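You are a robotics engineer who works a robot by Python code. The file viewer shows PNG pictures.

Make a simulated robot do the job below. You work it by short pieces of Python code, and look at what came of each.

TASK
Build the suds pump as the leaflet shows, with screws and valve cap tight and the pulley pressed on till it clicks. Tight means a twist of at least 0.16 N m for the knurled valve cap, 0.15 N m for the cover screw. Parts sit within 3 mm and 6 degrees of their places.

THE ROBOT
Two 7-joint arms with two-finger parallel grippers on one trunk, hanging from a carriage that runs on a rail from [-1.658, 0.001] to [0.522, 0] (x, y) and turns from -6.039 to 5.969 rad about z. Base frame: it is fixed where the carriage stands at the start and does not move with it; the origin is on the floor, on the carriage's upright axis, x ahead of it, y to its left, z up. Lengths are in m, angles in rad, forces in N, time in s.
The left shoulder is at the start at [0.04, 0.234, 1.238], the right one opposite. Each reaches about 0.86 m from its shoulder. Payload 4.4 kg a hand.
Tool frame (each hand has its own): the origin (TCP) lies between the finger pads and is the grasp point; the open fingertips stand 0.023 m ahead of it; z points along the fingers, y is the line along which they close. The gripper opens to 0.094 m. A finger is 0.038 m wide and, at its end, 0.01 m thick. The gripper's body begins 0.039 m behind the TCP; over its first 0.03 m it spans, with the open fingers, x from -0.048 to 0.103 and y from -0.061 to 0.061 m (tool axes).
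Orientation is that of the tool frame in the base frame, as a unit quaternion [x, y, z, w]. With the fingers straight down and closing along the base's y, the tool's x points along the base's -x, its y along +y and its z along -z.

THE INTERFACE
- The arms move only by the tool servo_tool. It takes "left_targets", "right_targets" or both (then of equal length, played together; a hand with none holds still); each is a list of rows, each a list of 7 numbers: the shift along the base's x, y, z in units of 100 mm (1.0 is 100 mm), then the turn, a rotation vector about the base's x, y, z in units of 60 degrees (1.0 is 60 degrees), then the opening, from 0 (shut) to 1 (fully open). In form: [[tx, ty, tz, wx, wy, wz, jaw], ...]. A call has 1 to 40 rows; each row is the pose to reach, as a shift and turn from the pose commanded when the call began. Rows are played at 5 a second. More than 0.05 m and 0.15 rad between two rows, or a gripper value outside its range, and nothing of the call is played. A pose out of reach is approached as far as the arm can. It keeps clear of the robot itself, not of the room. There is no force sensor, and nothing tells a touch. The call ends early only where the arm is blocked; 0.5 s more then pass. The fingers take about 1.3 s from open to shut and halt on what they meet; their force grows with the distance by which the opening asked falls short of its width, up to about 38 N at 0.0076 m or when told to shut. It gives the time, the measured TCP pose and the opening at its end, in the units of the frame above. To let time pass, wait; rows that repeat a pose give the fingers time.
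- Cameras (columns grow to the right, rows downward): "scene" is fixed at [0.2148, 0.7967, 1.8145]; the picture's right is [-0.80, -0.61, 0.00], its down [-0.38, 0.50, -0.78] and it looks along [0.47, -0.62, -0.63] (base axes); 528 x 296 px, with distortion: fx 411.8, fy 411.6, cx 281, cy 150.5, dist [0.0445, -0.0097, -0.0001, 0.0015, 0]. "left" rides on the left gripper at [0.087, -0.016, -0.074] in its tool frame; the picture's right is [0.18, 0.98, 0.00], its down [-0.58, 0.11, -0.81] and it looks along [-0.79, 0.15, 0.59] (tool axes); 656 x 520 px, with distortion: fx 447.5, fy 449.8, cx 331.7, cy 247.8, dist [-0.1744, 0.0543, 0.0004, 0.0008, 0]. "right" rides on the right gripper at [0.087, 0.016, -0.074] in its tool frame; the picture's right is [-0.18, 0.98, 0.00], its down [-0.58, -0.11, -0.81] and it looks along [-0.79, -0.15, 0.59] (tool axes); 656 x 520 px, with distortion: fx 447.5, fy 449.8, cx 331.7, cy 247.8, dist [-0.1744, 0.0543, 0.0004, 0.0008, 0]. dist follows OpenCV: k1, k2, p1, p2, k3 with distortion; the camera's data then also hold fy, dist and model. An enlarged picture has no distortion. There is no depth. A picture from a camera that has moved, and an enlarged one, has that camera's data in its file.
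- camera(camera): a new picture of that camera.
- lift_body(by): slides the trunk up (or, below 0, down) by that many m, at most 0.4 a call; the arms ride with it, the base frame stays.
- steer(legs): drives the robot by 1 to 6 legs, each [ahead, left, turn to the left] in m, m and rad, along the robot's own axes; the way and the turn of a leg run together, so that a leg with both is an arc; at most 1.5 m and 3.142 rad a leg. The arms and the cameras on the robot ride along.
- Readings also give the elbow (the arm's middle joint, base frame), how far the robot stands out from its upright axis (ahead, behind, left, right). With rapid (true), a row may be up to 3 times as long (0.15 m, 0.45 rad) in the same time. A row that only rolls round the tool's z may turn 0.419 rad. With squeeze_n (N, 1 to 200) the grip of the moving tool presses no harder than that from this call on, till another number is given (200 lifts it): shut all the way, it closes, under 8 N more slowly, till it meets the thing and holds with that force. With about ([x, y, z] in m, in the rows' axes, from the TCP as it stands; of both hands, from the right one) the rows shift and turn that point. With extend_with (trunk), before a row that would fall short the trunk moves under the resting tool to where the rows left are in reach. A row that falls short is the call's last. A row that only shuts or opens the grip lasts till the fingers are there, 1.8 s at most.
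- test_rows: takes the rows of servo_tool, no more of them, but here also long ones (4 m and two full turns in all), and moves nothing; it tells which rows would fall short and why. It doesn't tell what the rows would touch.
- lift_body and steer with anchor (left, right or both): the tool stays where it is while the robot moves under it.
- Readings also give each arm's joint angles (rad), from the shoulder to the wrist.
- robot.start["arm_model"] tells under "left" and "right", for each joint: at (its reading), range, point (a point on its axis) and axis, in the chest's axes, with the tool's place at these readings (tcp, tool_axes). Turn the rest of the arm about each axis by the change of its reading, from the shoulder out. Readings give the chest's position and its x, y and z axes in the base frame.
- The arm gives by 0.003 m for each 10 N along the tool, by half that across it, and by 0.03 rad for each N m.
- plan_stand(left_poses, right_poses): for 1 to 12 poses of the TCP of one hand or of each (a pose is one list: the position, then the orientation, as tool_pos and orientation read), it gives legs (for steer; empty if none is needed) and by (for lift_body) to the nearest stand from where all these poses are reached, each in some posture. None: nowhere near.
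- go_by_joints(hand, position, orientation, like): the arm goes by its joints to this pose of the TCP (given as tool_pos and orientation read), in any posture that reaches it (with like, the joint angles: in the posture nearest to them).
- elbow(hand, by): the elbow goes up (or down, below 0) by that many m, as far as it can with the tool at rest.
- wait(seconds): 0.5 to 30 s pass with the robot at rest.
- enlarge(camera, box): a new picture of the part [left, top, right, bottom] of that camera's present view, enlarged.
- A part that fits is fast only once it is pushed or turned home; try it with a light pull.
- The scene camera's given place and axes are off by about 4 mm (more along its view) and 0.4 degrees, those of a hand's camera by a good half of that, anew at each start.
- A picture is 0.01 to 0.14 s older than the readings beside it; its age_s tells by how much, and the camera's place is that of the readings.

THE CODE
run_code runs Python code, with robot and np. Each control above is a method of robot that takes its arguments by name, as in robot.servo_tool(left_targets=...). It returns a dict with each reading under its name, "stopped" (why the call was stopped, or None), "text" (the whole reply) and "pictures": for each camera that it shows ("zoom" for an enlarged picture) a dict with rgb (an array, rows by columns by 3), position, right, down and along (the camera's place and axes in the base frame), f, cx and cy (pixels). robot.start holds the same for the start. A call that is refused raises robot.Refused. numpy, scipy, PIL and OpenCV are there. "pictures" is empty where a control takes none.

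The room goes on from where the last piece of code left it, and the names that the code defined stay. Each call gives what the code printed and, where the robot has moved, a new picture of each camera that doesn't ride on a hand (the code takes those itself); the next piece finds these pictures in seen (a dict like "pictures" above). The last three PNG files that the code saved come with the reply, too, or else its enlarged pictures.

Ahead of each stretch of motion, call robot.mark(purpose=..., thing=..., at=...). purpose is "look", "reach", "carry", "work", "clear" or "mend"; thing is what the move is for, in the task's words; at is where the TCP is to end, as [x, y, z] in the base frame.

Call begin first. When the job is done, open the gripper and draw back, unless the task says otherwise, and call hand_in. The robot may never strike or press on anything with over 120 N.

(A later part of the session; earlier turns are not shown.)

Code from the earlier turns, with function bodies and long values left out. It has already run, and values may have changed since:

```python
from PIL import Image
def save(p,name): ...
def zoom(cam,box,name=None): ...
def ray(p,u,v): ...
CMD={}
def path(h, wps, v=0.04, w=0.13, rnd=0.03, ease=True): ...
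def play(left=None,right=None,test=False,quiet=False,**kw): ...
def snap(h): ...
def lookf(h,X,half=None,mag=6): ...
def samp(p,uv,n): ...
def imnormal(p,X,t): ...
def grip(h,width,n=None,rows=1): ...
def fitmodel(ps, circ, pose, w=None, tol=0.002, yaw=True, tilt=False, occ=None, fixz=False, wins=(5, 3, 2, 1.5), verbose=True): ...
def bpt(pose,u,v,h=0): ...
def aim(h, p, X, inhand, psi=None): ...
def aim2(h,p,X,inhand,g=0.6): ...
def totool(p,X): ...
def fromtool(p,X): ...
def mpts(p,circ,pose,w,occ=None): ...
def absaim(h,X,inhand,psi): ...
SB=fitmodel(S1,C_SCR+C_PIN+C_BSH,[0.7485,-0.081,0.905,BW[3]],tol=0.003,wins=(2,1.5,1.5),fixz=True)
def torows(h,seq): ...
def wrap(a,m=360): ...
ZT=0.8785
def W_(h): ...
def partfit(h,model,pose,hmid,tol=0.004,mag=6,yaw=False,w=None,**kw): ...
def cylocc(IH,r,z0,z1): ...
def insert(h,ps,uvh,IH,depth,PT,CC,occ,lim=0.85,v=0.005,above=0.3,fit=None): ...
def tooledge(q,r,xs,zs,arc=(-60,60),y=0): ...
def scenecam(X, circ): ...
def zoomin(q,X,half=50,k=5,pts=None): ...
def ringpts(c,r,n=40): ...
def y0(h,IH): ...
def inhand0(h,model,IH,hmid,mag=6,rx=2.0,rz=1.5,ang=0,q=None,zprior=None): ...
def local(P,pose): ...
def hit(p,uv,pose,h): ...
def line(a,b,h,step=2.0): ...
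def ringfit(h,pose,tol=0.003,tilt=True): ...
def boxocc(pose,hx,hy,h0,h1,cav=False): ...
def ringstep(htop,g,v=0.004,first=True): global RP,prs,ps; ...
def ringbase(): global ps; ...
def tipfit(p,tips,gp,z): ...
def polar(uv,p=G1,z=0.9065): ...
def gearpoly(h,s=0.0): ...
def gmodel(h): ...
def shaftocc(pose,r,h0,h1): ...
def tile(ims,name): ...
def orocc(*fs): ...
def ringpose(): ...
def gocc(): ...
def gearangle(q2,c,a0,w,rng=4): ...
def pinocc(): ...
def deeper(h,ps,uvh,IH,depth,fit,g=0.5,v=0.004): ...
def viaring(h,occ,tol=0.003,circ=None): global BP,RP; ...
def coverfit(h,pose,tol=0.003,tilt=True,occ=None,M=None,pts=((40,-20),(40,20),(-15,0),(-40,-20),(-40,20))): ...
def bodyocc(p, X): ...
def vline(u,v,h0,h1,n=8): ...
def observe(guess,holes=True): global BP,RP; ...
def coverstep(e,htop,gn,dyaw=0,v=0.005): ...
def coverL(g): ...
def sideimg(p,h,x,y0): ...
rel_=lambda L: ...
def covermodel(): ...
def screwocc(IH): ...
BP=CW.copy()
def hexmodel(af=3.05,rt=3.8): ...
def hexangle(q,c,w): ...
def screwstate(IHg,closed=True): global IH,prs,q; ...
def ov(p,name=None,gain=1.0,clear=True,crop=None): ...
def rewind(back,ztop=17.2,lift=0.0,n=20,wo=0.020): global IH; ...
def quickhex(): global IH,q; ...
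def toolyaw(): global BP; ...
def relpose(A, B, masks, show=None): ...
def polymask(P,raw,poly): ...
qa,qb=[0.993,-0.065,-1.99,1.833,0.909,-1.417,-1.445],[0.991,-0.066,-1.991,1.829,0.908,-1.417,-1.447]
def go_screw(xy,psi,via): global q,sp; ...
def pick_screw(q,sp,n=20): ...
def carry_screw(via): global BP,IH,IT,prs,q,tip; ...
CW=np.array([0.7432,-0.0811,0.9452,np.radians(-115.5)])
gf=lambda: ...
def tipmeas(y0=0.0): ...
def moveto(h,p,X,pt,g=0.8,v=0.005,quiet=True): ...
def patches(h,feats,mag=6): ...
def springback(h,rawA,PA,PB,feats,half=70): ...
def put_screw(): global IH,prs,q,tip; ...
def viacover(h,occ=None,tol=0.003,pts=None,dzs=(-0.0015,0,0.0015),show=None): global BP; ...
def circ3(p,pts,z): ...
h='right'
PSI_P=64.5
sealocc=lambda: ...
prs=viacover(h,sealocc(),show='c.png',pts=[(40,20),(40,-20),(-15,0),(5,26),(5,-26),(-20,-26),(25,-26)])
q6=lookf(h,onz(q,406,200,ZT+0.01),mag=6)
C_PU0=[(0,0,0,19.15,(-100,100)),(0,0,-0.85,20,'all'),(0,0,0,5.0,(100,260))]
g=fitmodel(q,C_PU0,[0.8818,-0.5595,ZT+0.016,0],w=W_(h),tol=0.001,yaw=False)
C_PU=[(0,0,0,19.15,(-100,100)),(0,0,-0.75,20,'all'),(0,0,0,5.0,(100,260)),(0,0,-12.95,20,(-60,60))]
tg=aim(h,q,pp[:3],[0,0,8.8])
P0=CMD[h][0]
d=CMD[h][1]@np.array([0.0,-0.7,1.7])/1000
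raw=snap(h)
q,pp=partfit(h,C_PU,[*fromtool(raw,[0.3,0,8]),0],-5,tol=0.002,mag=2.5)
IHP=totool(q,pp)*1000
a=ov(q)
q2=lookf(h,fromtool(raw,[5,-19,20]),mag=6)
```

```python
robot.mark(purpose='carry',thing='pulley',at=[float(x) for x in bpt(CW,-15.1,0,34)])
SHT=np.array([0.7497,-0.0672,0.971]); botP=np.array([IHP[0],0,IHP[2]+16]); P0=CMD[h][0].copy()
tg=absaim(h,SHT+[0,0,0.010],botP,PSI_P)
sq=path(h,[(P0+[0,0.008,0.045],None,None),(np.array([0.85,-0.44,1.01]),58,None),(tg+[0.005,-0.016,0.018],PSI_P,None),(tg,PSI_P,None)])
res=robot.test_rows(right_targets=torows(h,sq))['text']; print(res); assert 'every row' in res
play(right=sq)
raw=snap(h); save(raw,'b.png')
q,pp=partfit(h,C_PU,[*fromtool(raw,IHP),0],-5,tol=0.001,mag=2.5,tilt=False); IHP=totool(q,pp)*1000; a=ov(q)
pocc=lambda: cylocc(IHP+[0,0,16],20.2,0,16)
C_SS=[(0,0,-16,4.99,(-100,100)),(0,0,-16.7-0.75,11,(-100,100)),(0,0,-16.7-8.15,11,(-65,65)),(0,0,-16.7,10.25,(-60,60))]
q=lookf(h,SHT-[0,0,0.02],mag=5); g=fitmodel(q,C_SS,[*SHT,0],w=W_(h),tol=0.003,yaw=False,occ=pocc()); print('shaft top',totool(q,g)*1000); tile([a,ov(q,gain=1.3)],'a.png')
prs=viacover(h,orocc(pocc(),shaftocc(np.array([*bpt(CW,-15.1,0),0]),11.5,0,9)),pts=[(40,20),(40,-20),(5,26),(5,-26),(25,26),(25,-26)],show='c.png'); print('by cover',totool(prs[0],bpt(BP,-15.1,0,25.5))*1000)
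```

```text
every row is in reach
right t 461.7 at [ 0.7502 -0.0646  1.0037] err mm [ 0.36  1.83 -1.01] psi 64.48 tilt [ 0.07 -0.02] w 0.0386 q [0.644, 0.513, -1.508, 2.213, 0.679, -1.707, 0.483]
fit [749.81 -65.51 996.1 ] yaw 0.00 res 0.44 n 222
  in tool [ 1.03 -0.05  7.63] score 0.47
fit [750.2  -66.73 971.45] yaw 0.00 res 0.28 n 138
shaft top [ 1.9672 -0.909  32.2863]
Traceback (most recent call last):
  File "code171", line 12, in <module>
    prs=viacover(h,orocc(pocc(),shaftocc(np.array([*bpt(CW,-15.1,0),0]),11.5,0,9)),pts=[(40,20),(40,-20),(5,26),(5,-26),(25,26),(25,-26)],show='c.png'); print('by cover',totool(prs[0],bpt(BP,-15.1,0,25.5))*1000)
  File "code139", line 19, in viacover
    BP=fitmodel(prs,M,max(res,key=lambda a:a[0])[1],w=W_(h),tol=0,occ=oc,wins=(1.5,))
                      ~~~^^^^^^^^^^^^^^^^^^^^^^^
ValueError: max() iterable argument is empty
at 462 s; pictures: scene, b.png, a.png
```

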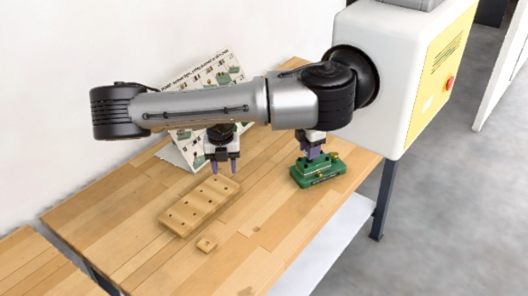

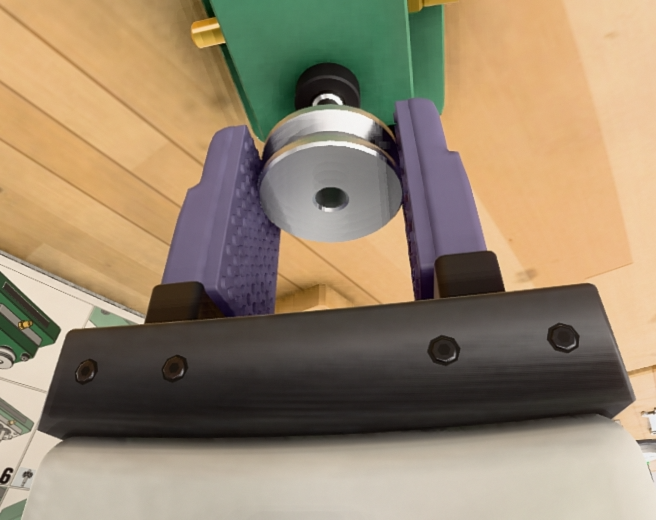

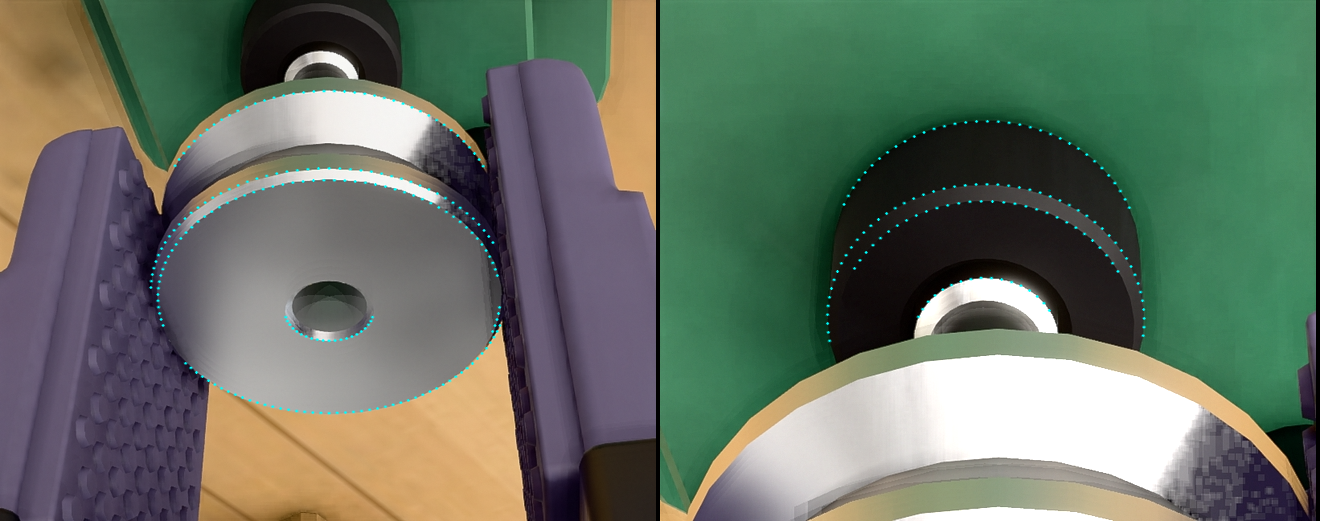

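```python
def shaftnow(guess,tol=0.002):
    global q,g
    raw=snap(h); X=fromtool(raw,guess); q=lookf(h,X-[0,0,0.02],mag=5); g=fitmodel(q,C_SS,[*X,0],w=W_(h),tol=tol,yaw=False,occ=pocc()); e=totool(q,g)*1000; print('shaft top in tool',np.round(e,2)); return e
botP=np.array([IHP[0],0,IHP[2]+16])
moveto(h,q,g[:3],botP+[0,0,1.2],0.6,v=0.005,quiet=False)
e=shaftnow([1.3,-0.3,24.8]); ov(q,'a.png',gain=1.3)
```

```text
right t 462.6 at [ 0.751  -0.0648  0.9963] err mm [ 0.96  2.35 -1.04] psi 64.48 tilt [ 0.11 -0.04] w 0.0386 q [0.637, 0.517, -1.511, 2.197, 0.67, -1.688, 0.471]
fit [749.87 -66.24 971.1 ] yaw -0.00 res 0.37 n 106
shaft top in tool [ 1.83  0.49 25.15]
at 463 s; pictures: scene, a.png
```

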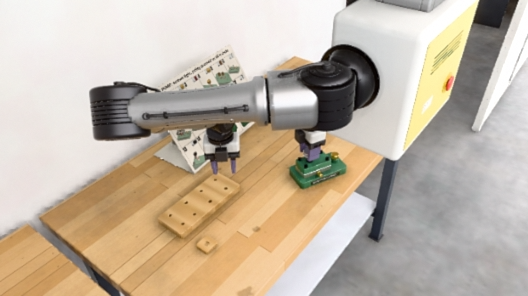

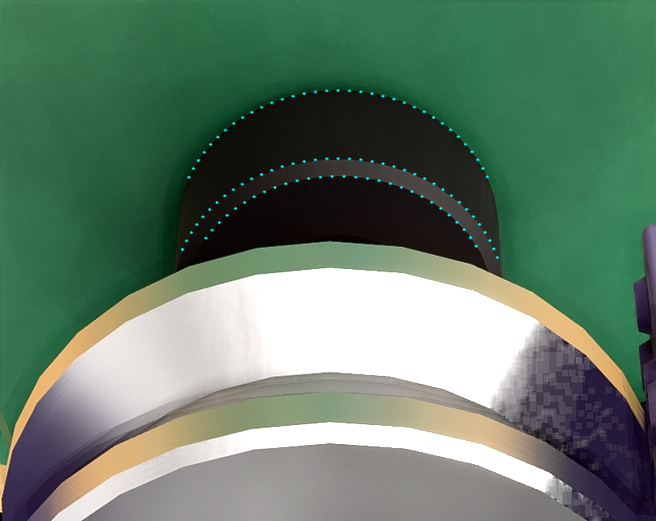

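```python
robot.mark(purpose='work',thing='pulley',at=[float(x) for x in bpt(CW,-15.1,0,33)])
t1=aim2(h,q,g[:3],botP+[0,0,-0.3],0.55); t2=aim2(h,q,g[:3],botP+[0,0,-5],0.55)
play(right=path(h,[(t1,None,None),(t2,None,None)],v=0.003,rnd=0.001))
def pulleynow(tilt=True):
    global IHP,qp
    raw=snap(h); qp=lookf(h,fromtool(raw,IHP+[0,0,5]),mag=2.5); pp=fitmodel(qp,C_PU,[*fromtool(qp,IHP),0],w=W_(h),tol=0.001,yaw=False,tilt=tilt); IHP=totool(qp,pp)*1000; print('pulley top in tool',np.round(IHP,2)); return pp
pulleynow(); a=ov(qp)
e=shaftnow([1.3,0.1,18.6]); tile([a,ov(q,gain=1.3)],'a.png')
s=lookf('scene',bpt(SB,-15,0,55),mag=6); save(s,'b.png')
```

```text
right t 463.8 at [ 0.7503 -0.0661  0.989 ] err mm [ 0.61  1.33 -1.8 ] psi 64.41 tilt [0.06 0.01] w 0.0386 q [0.628, 0.52, -1.518, 2.183, 0.656, -1.672, 0.466]
fit [749.9  -66.99 981.3 ] yaw 0.00 res 0.39 n 222 tilt [-0.28 -0.06]
pulley top in tool [ 0.99 -0.04  7.67]
fit [750.21 -66.42 969.77] yaw -0.00 res 0.12 n 39
shaft top in tool [ 0.35 -0.07 19.2 ]
at 464 s; pictures: scene, a.png, b.png
```

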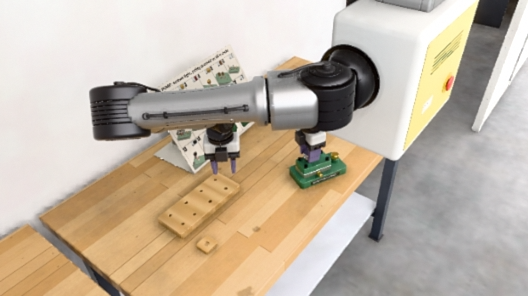

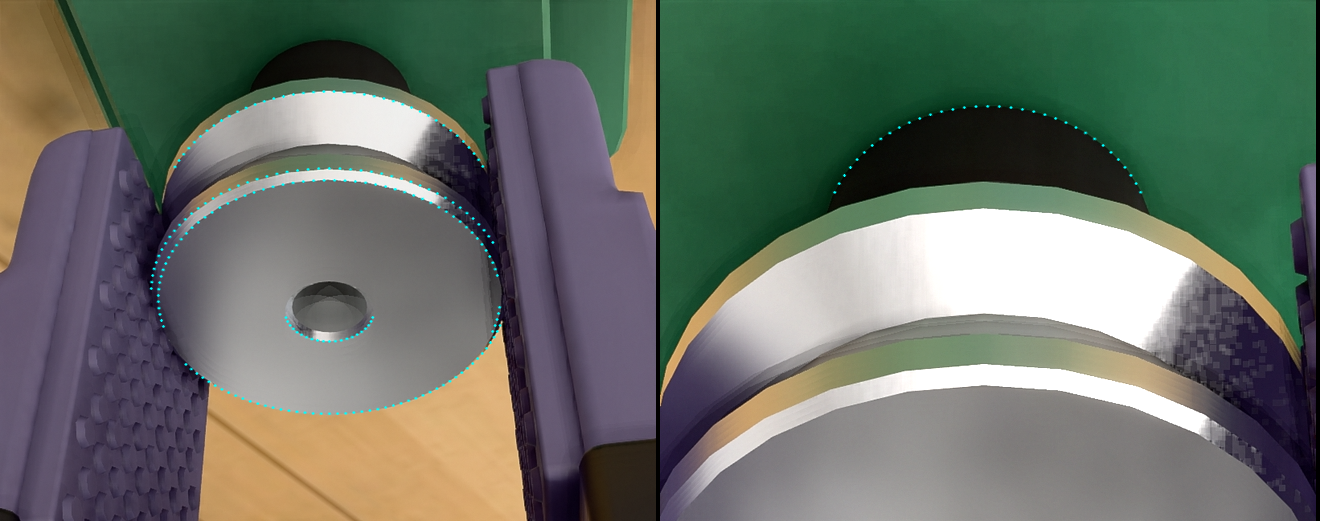

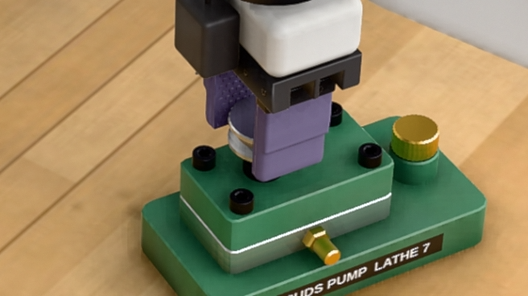

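```python
ZP0=CMD[h][0][2]
play(right=path(h,[(CMD[h][0]-[0,0,0.0145],None,None)],v=0.004))
def depthnow(name='a.png'):
    global qb,dd
    pp=pulleynow(); a=ov(qp)
    qb=lookf(h,pp[:3],mag=6)
    # shaft's end face, on the pulley's axis
    sc=[]; zs=np.arange(-6,3,0.05)
    for z in zs:
        pose=np.array([pp[0],pp[1],pp[2]+z/1000,0]); X,T,_=mpts(qb,[(0,0,0,2.99,'all')],pose,W_(h)); Y=pose[:3]+X
        o=qb['position']; s=(pp[2]-0.0008-o[2])/(Y[:,2]-o[2]); vis=(np.linalg.norm((o+(Y-o)*s[:,None])[:,:2]-pp[:2],axis=1)<0.0040)|(z>-0.8)
        if vis.sum()<8: sc.append(0); continue
        uv,n=imnormal(qb,Y[vis],T[vis]); sc.append(np.sqrt(samp(qb,uv,n)).mean())
    dd=zs[int(np.argmax(sc))]; print('shaft end relative to pulley top %.2f (score %.2f)'%(dd,max(sc)))
    s=lookf('scene',bpt(SB,-15,0,55),mag=6); tile([a,qb['rgb'],s['rgb']],name); save(qb,'b.png')
depthnow()
```

```text
right t 464.9 at [ 0.7497 -0.0653  0.9794] err mm [0.06 2.1  3.18] psi 64.55 tilt [0.  0.2] w 0.0386 q [0.618, 0.52, -1.525, 2.159, 0.641, -1.646, 0.454]
fit [749.32 -66.22 971.81] yaw 0.00 res 0.37 n 223 tilt [-0.15 -0.25]
pulley top in tool [ 1.02 -0.03  7.64]
shaft end relative to pulley top -1.05 (score 0.58)
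at 465 s; pictures: scene, a.png, b.png
```

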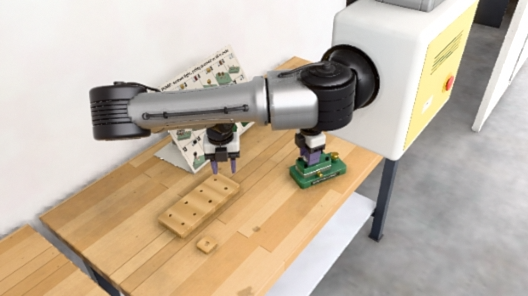

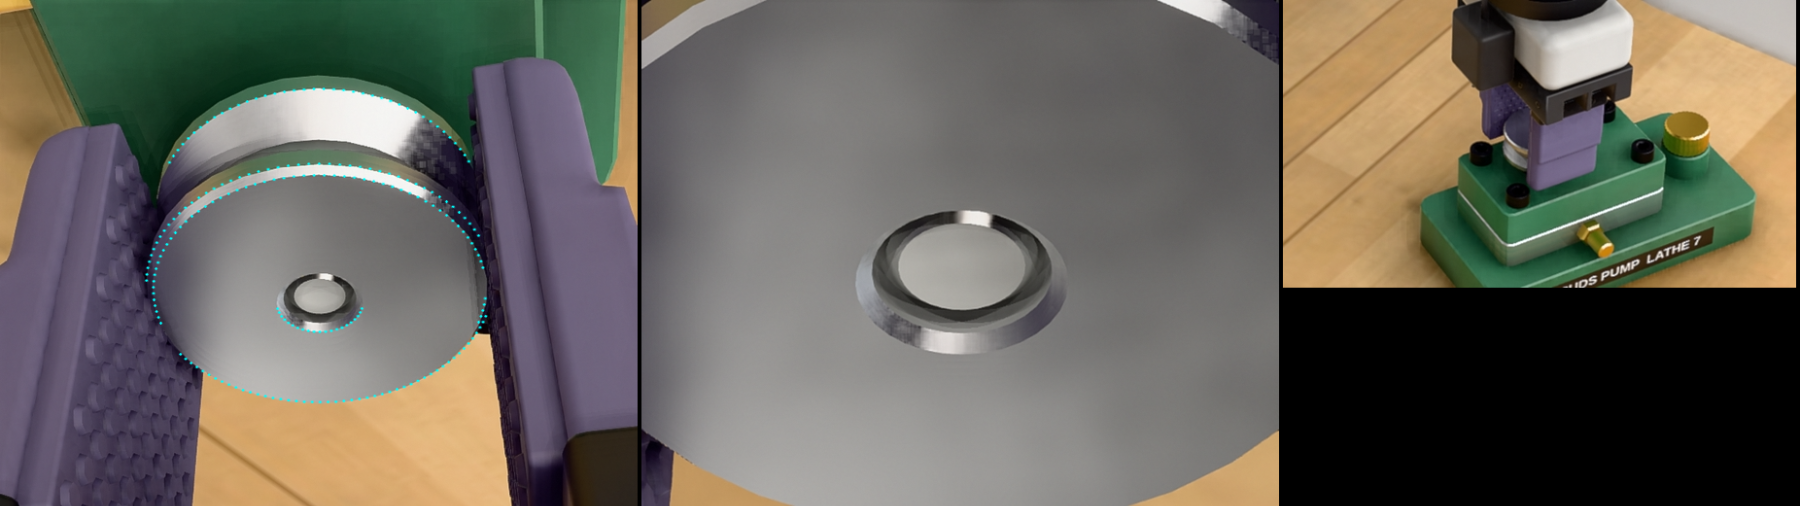

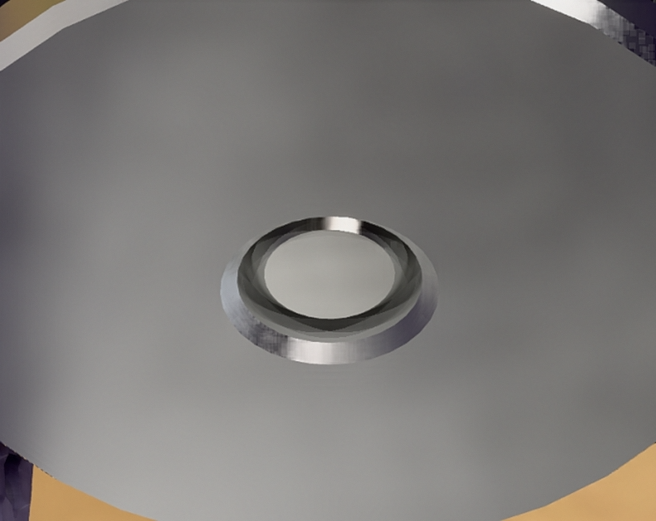

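```python
play(right=path(h,[(CMD[h][0]-[0,0,0.007],None,None)],v=0.0035))
depthnow()
```

```text
right t 466.0 at [ 0.75   -0.065   0.9808] err mm [ 0.3   2.4  11.54] psi 64.56 tilt [0.21 0.34] w 0.0386 q [0.616, 0.52, -1.525, 2.159, 0.639, -1.644, 0.454]
fit [749.56 -65.93 973.74] yaw 0.00 res 0.37 n 223 tilt [-0.27 -0.16]
pulley top in tool [ 1.05 -0.02  7.07]
shaft end relative to pulley top -1.05 (score 0.58)
at 466 s; pictures: scene, a.png, b.png
```

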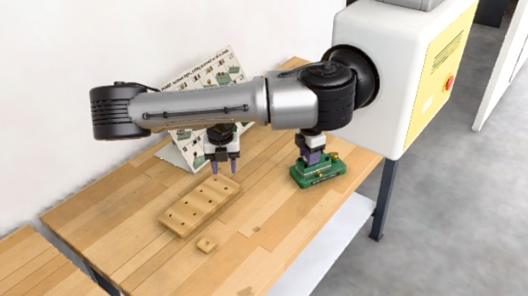

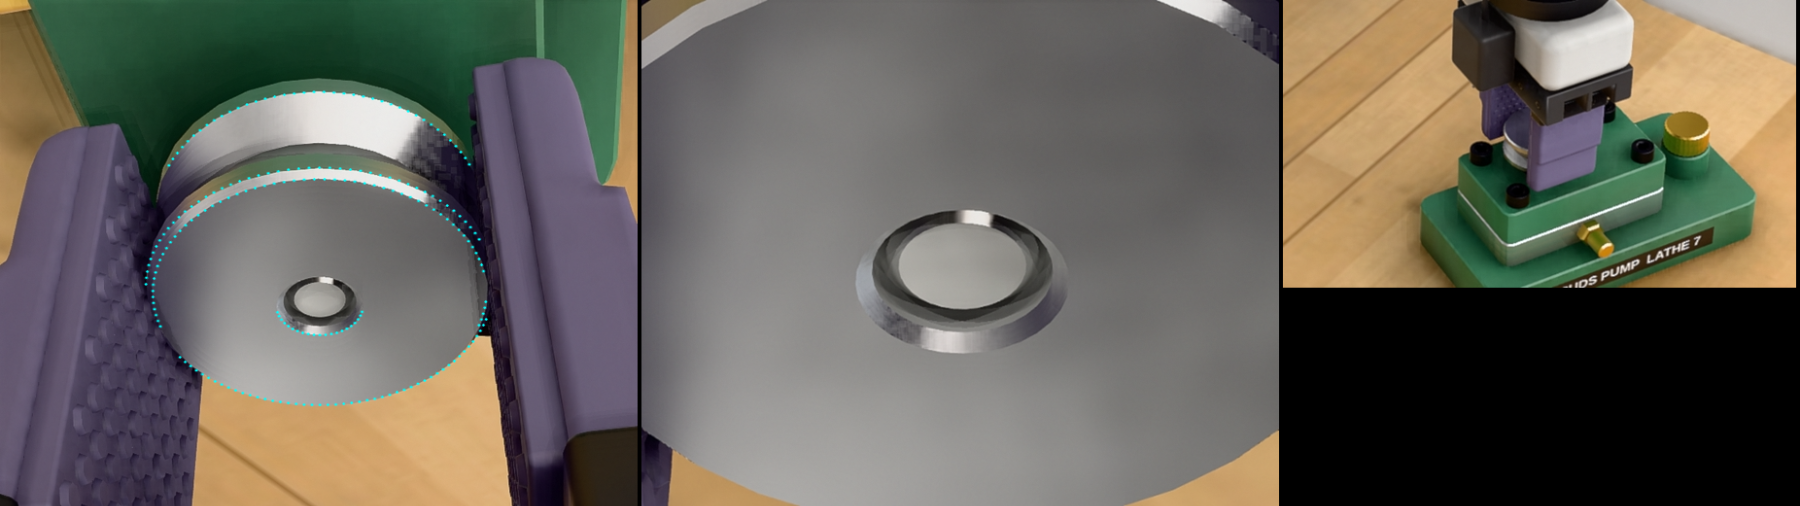

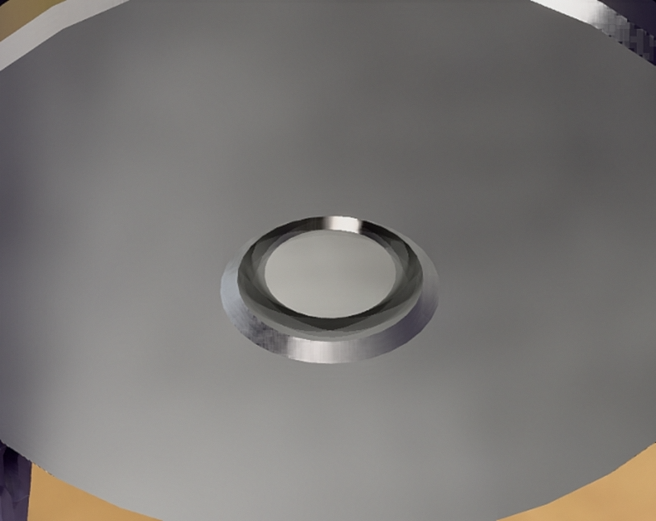

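```python
zc=CMD[h][0][2]
play(right=path(h,[(CMD[h][0]+[0,0,0.0115+0.0042],None,None)],v=0.005))
depthnow()
```

```text
right t 467.3 at [ 0.7496 -0.066   0.9851] err mm [-0.08  1.39  0.14] psi 64.38 tilt [ 0.12 -0.08] w 0.0386 q [0.62, 0.522, -1.52, 2.175, 0.646, -1.662, 0.459]
fit [749.17 -67.02 978.29] yaw 0.00 res 0.33 n 222 tilt [-0.16  0.17]
pulley top in tool [ 1.07 -0.05  6.81]
shaft end relative to pulley top -5.75 (score 0.58)
at 467 s; pictures: scene, a.png, b.png
```

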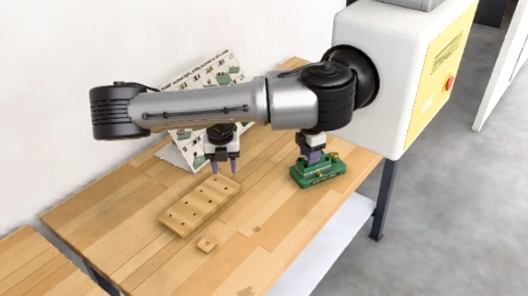

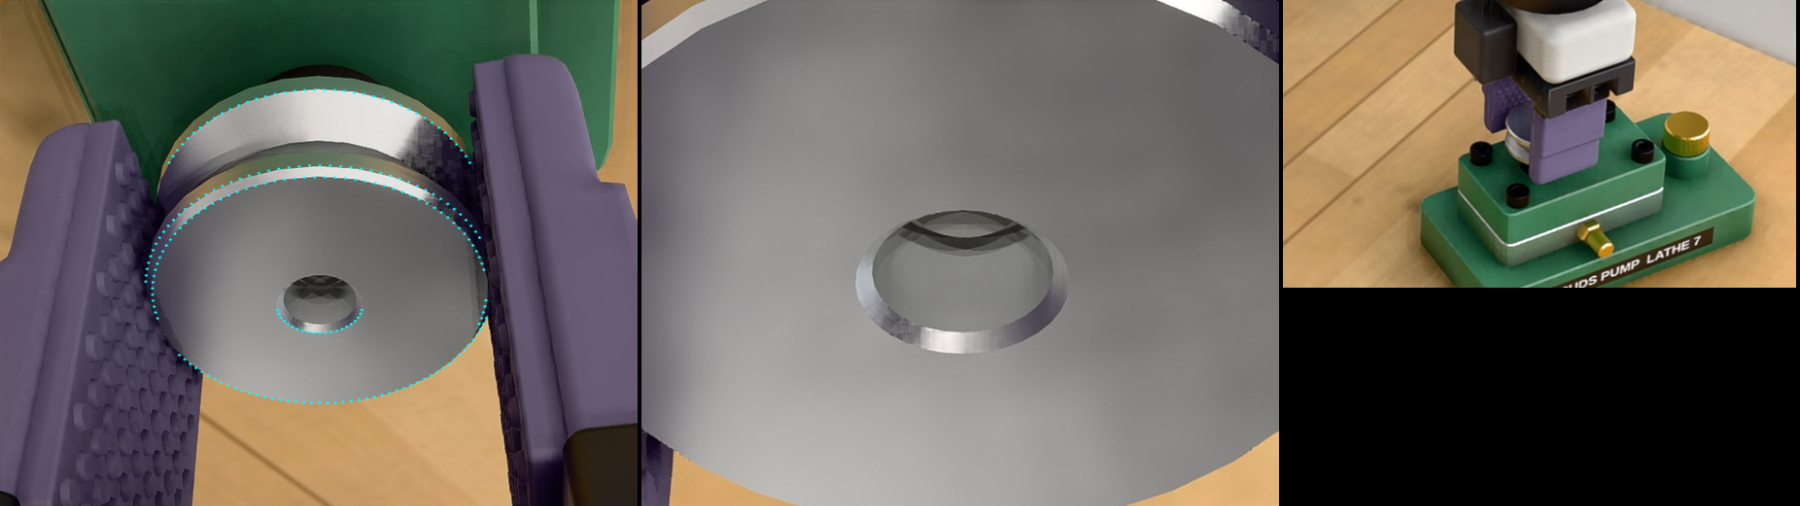

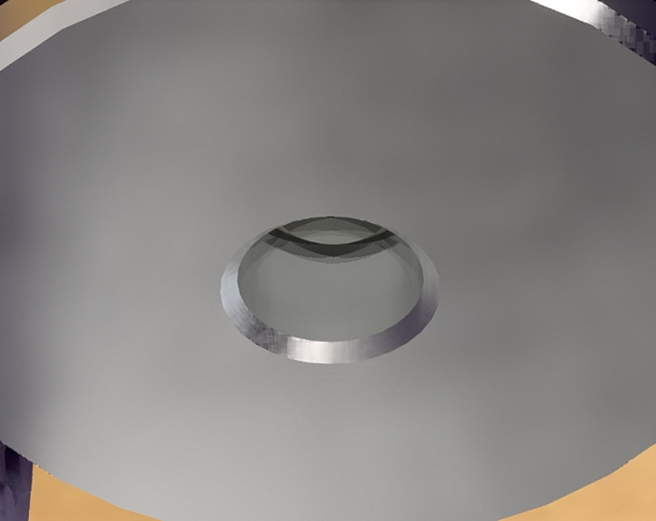

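```python
raw=snap('right'); save(raw,'a.png')
z1=zoom('right',[0,310,109,397]); z2=robot.enlarge(camera='scene',box=[200,105,288,154.3])['pictures']['zoom']
save(z1,'b.png'); save(snap('left'),'c.png')
```

```text
at 467 s; pictures: a.png, b.png, c.png
```

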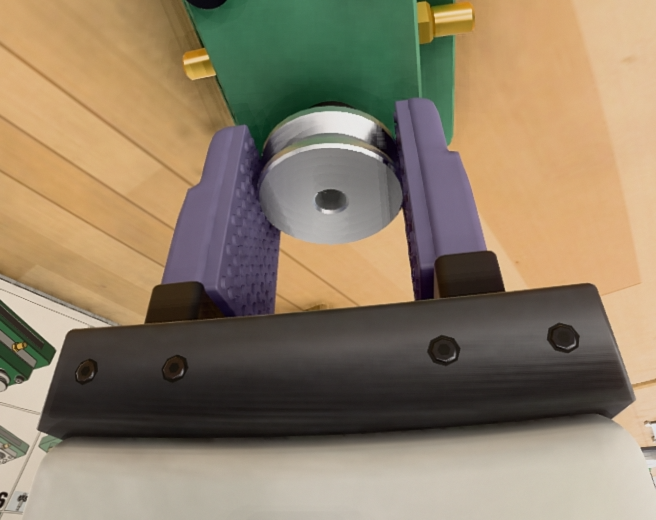

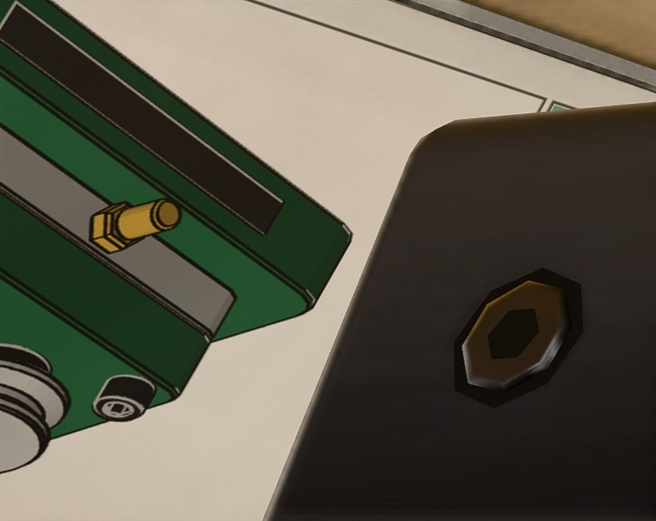

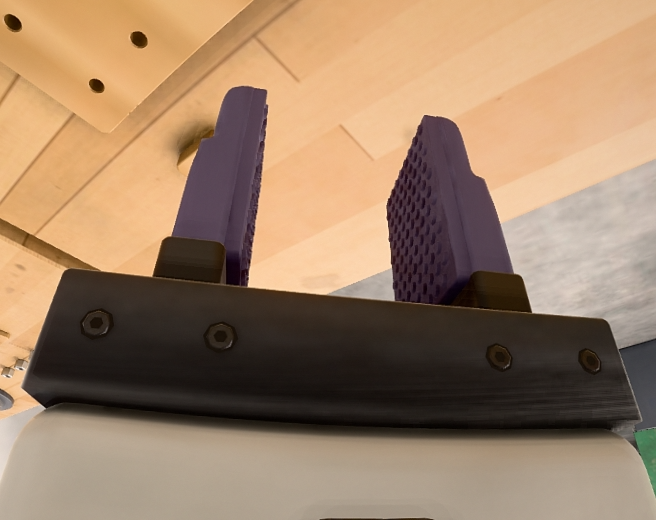

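```python
robot.mark(purpose='mend',thing='pulley',at=[float(x) for x in CMD[h][0]+[0,0,0.012]])
play(right=path(h,[(CMD[h][0]+[0,0,0.012],None,None)],v=0.005))
pulleynow(); e=shaftnow([1.1,0,24.6]); a=ov(q,gain=1.3)
z1=zoom('right',[0,325,109,412]); im=Image.fromarray(z1['rgb']).crop((0,100,330,400)); im.resize((990,900),Image.LANCZOS).save('b.png'); tile([a,z1['rgb']],'a.png')
```

```text
right t 468.3 at [ 0.7501 -0.0663  0.9964] err mm [ 0.47  1.1  -0.56] psi 64.48 tilt [ 0.1  -0.07] w 0.0386 q [0.632, 0.522, -1.508, 2.201, 0.667, -1.691, 0.469]
fit [749.71 -67.32 989.61] yaw 0.00 res 0.42 n 222 tilt [-0.28  0.27]
pulley top in tool [ 1.09 -0.04  6.8 ]
fit [749.1  -66.26 971.64] yaw 0.00 res 0.39 n 99
shaft top in tool [ 0.39  1.   24.77]
at 468 s; pictures: scene, b.png, a.png
```

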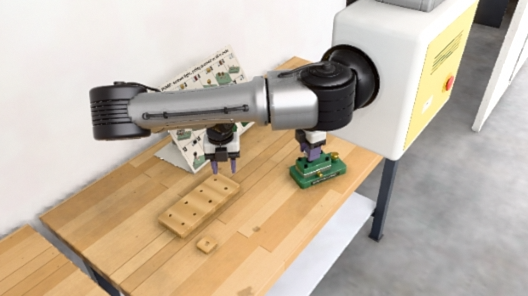

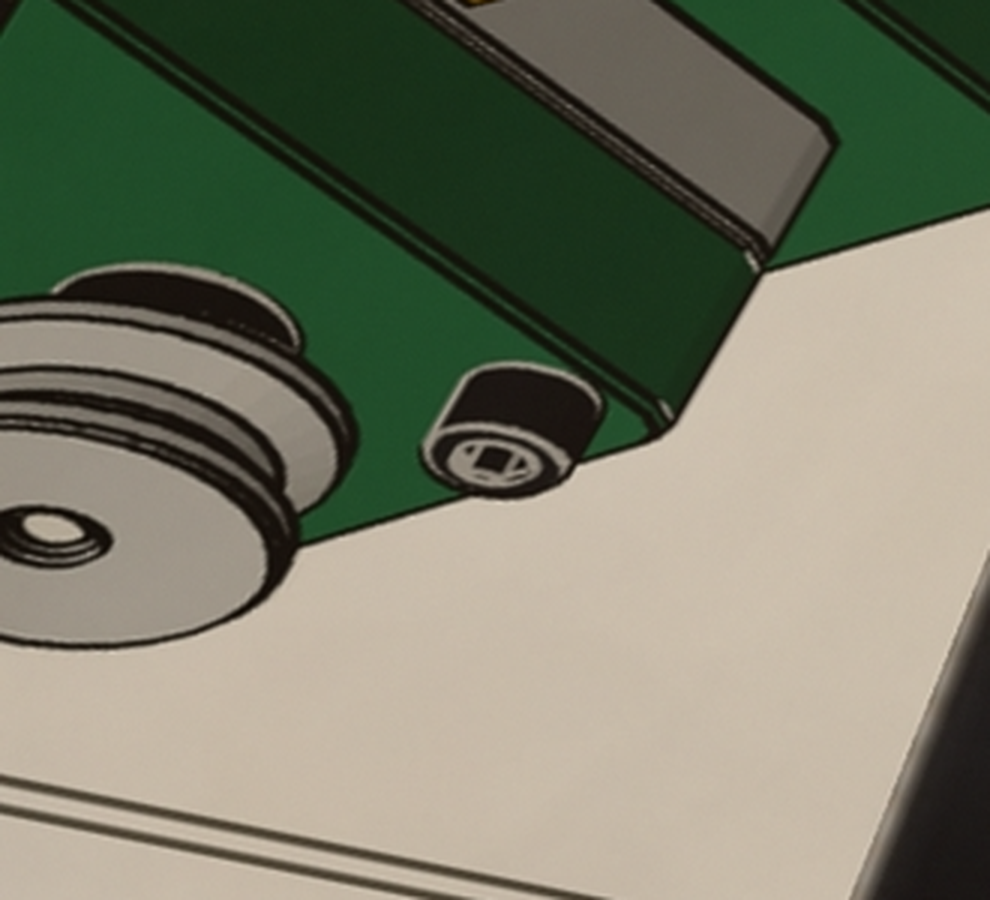

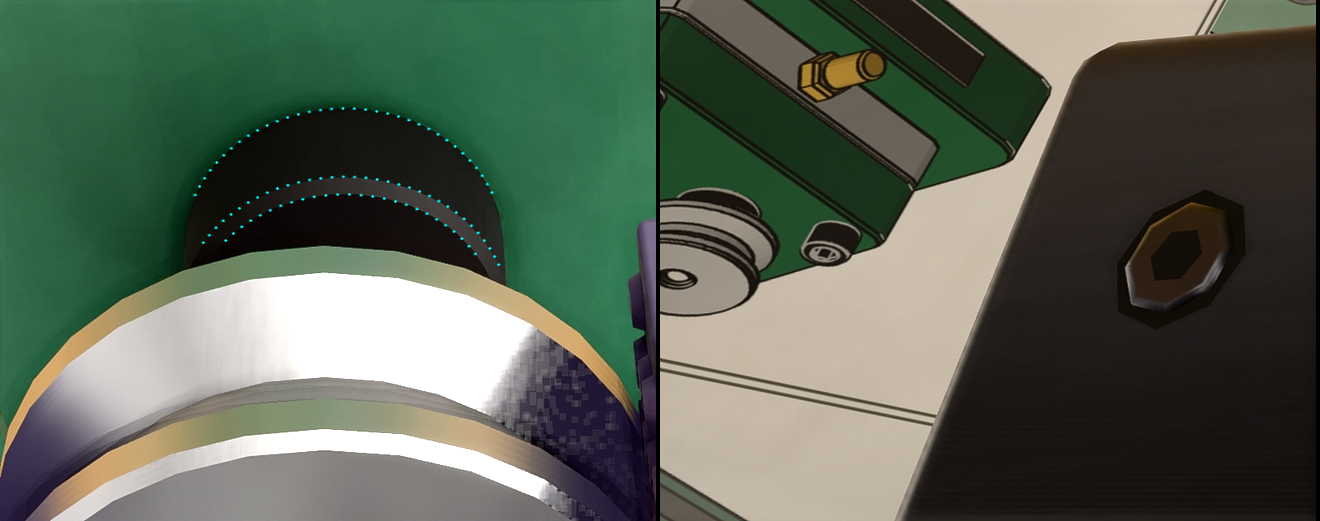

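```python
robot.mark(purpose='work',thing='pulley',at=[float(x) for x in bpt(CW,-15.1,0,33)])
botP=np.array([IHP[0],0,IHP[2]+16]); ZREF=972.3
t1=aim2(h,q,g[:3],botP+[0,0,0.3],0.55); t2=t1.copy(); t2[2]=(ZREF+IHP[2]+1.05+9)/1000
play(right=path(h,[(t1,None,None),(t2,None,None)],v=0.003,rnd=0.001),quiet=True)
z0=IHP[2]; pulleynow(); assert abs(IHP[2]-z0)<0.4
t3=t2.copy(); t3[2]=(ZREF+IHP[2]+1.05-16.5)/1000
sq=path(h,[(t3,None,None)],v=0.004); play(right=sq+[sq[-1]]*2)
def force(): 
    F=(CMD[h][0][2]*1000-(IHP[2]-dd)-ZREF)*10/3; print('load along shaft %.1f N (+ pull)'%F); return F
depthnow(); force()
```

```text
fit [748.94 -65.69 982.38] yaw 0.00 res 0.35 n 223 tilt [-0.21  0.21]
pulley top in tool [ 1.06 -0.05  6.84]
right t 471.5 at [ 0.7501 -0.0665  0.9773] err mm [ 0.73  0.37 13.64] psi 64.44 tilt [0.16 0.39] w 0.0386 q [0.609, 0.52, -1.522, 2.155, 0.632, -1.641, 0.449]
fit [749.62 -67.44 972.01] yaw 0.00 res 0.34 n 223 tilt [-0.15 -0.14]
pulley top in tool [ 1.11 -0.03  5.31]
shaft end relative to pulley top -1.05 (score 0.58)
load along shaft -49.9 N (+ pull)
at 472 s; pictures: scene, a.png, b.png
```

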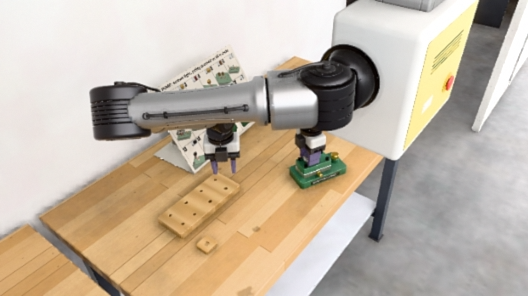

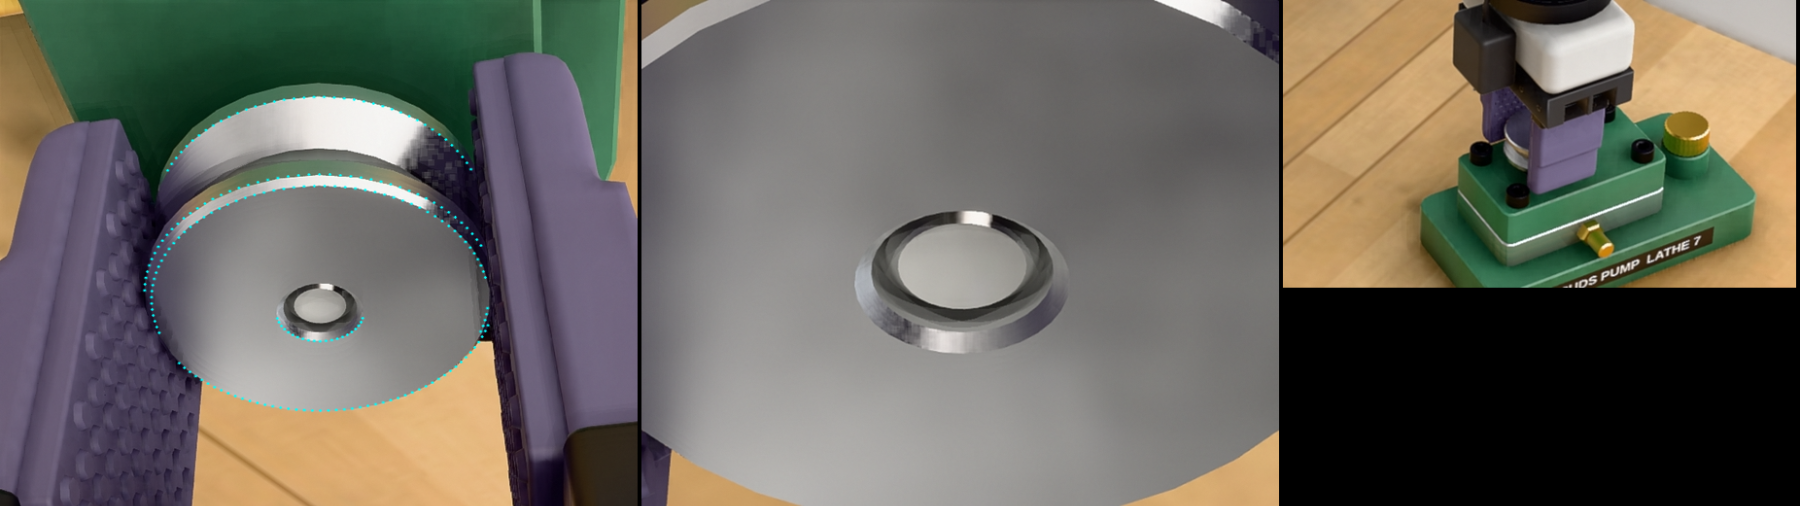

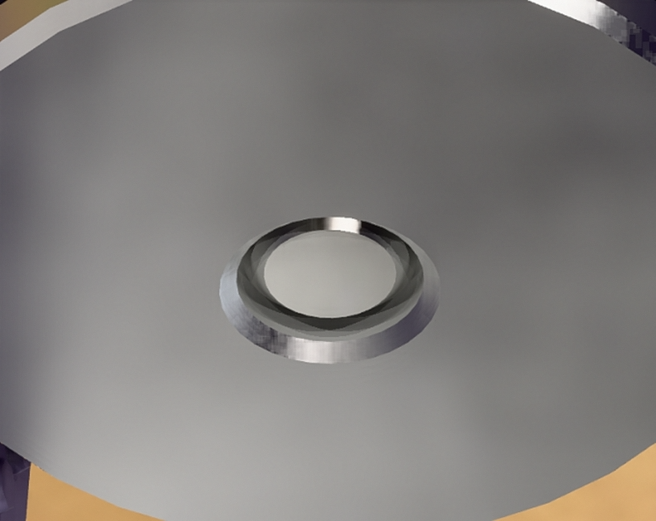

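```python
rawA=snap(h); save(rawA,'c.png'); pulleynow(); IHA=IHP.copy()
feats=[(190,72,0.915),(470,24,0.915),(425,25,0.915),(450,148,0.9068),(210,12,0.947)]
PA=patches(h,feats)
tg=CMD[h][0].copy(); tg[2]=(ZREF+IHP[2]-0.1+1.05+1.6)/1000
play(right=path(h,[(tg-[0,0,0.003],None,None),(tg,None,None)],v=0.003,rnd=0.001))
PB=patches(h,feats); x=springback(h,rawA,PA,PB,feats)
depthnow(); force(); print('pulley rose against the cover by %.2f mm'%(x[5]*1000-(IHP[2]-IHA[2])))
```

```text
fit [749.61 -67.45 972.04] yaw 0.00 res 0.36 n 224 tilt [-0.22 -0.06]
pulley top in tool [ 1.12 -0.02  5.28]
right t 473.2 at [ 0.7494 -0.0644  0.9777] err mm [ 0.09  2.43 -2.48] psi 64.39 tilt [0.16 0.08] w 0.0388 q [0.609, 0.52, -1.522, 2.159, 0.632, -1.648, 0.45]
    190 72 [-0.2 -1.9] 0.98
    470 24 [-5.4 -1.4] 0.99
    425 25 [-5.3 -1.4] 0.94
    450 148 [-0.6 -1. ] 0.96
    210 12 [-4.3 -3.2] 0.99
hand turned deg [-0.21 -0.07 -0.12] +- [0.03 0.04 0.02] shift [-0.31  0.18  0.46] res 0.95 => 0.07 N m
fit [748.98 -65.43 972.33] yaw 0.00 res 0.37 n 228 tilt [-0.29  0.02]
pulley top in tool [ 1.13 -0.04  5.31]
shaft end relative to pulley top -1.10 (score 0.57)
load along shaft 4.7 N (+ pull)
pulley rose against the cover by 0.42 mm
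at 473 s; pictures: scene, c.png, a.png, b.png
```

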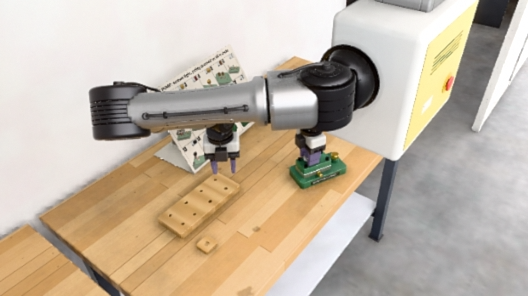

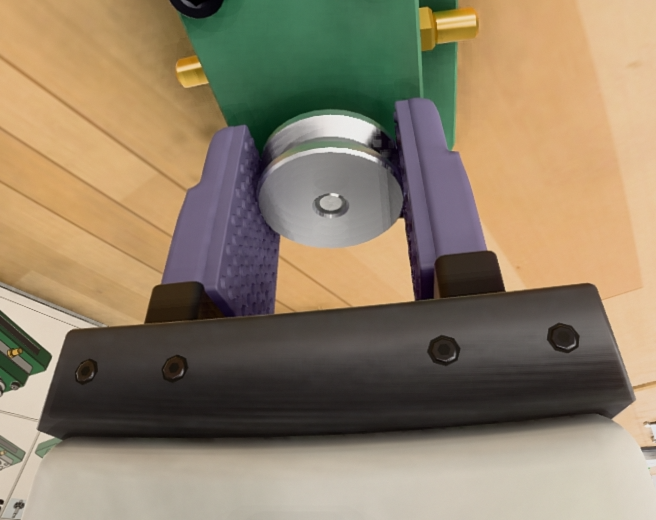

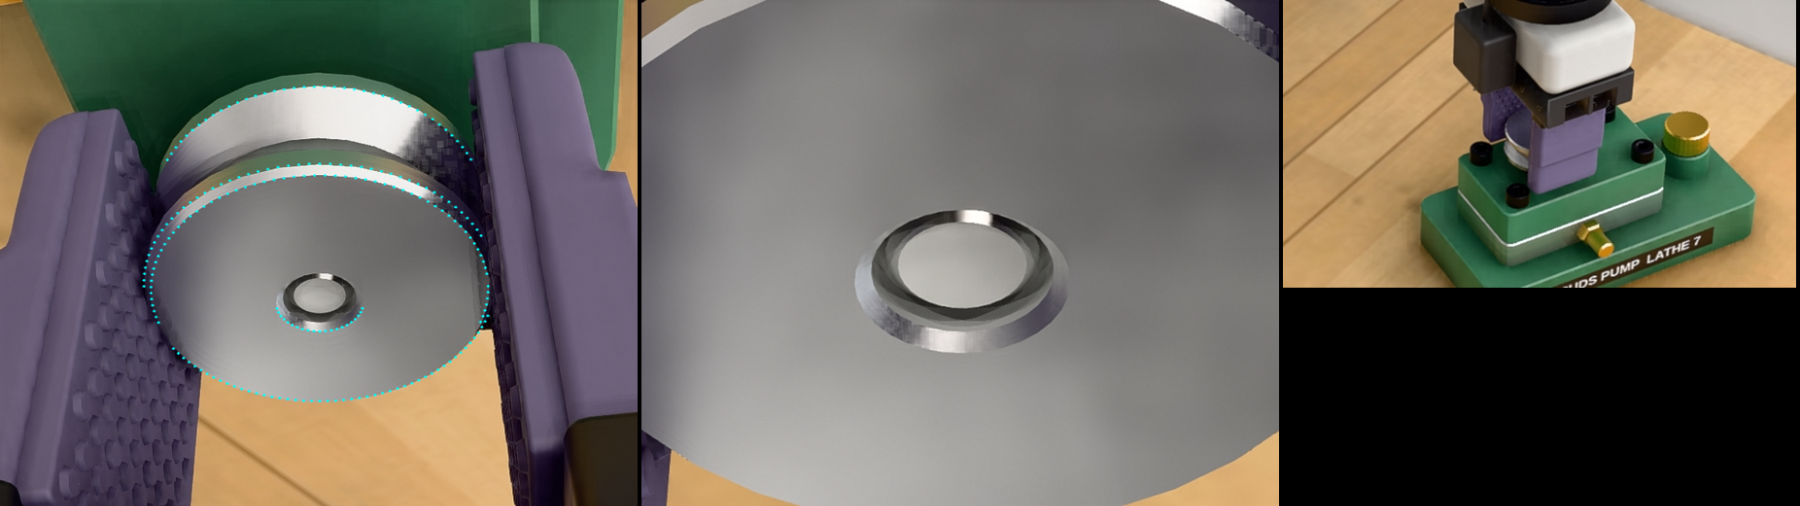

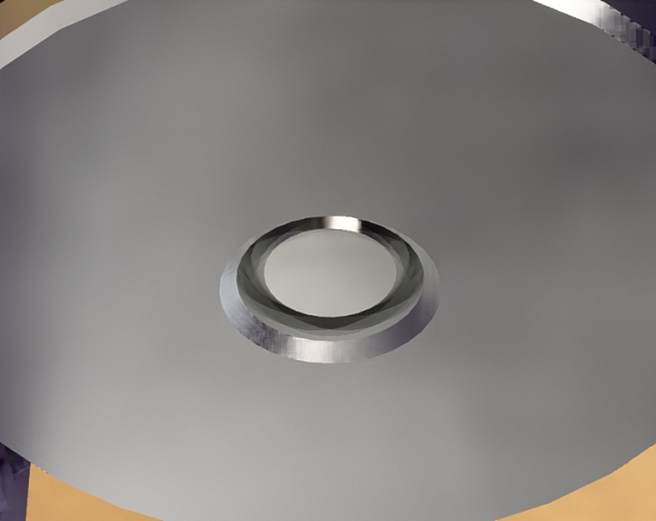

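```python
rawA=snap(h); PA=patches(h,feats); IHA=IHP.copy()
robot.mark(purpose='clear',thing='pulley',at=[0.80,-0.30,1.06])
grip(h,0.054)
PB=patches(h,feats); x=springback(h,rawA,PA,PB,feats)
IHP=IHP+[0,0,1.3]; depthnow(); print('hand rose %.2f mm; pulley moved against the cover by %.2f mm'%(x[5]*1000,x[5]*1000-(IHP[2]-IHA[2]))); force()
```

```text
right t 474.0 at [ 0.7492 -0.0653  0.9804] err mm [-0.12  1.56  0.26] psi 64.52 tilt [0.2  0.17] w 0.0534 q [0.611, 0.518, -1.518, 2.162, 0.635, -1.653, 0.452]
    190 72 [  8.2 -25.7] 0.98
    470 24 [-11.3 -24.7] 0.99
    425 25 [ -8.9 -26. ] 0.99
    450 148 [20.9 49.3] 0.26
    210 12 [  5.4 -32.9] 0.90
hand turned deg [-0.18 -0.08 -0.12] +- [0.04 0.04 0.03] shift [-0.18  0.27  2.98] res 1.49 => 0.07 N m
fit [748.97 -66.43 972.  ] yaw -0.00 res 0.38 n 251 tilt [-0.22  0.02]
pulley top in tool [ 1.18 -0.27  8.39]
shaft end relative to pulley top -1.10 (score 0.58)
hand rose 2.98 mm; pulley moved against the cover by -0.10 mm
load along shaft -5.5 N (+ pull)
at 474 s; pictures: scene, a.png, b.png
```

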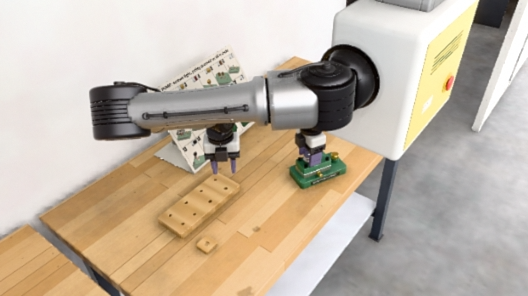

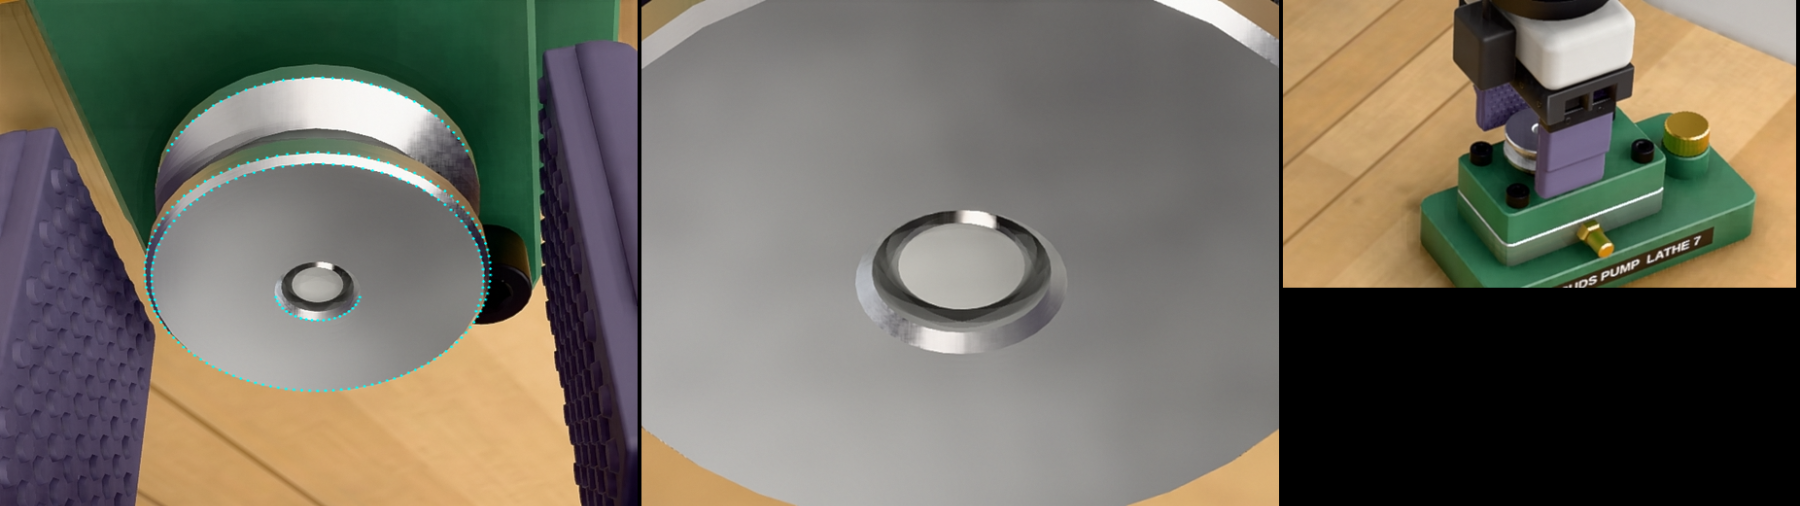

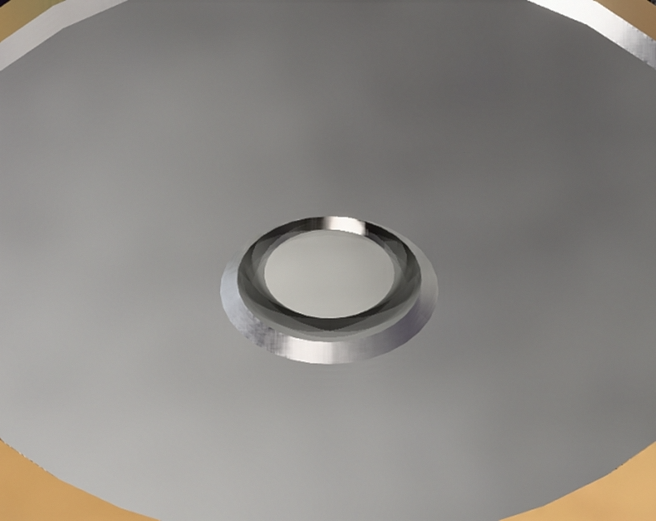

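```python
P0=CMD[h][0].copy()
robot.mark(purpose='clear',thing='pulley',at=[0.75,-0.22,1.08])
sq=path(h,[(P0+[0,0,0.045],None,0.06),(np.array([0.75,-0.22,1.08]),None,0.07)])
res=robot.test_rows(right_targets=torows(h,sq))['text']; print(res); assert 'every row' in res
play(right=sq)
s=lookf('scene',bpt(SB,10,0,25),mag=6); Image.fromarray(s['rgb']).resize((1056,592),Image.LANCZOS).save('a.png')
raw=snap(h); save(raw,'b.png'); q=lookf(h,bpt(CW,15,0,0),mag=2.5); save(q,'c.png')
```

```text
right hand would fall short: row 7 (row 7: joint 4 at its end (1 is at the shoulder); short by 0.007 m and 0.0 rad; the last pose is in reach with the trunk moved by 0.05 m; with extend_with the robot looks for a place from which the rows are in reach)
Traceback (most recent call last):
  File "code182", line 4, in <module>
    res=robot.test_rows(right_targets=torows(h,sq))['text']; print(res); assert 'every row' in res
                                                                                ^^^^^^^^^^^^^^^^^^
AssertionError
at 474 s; pictures: scene
```

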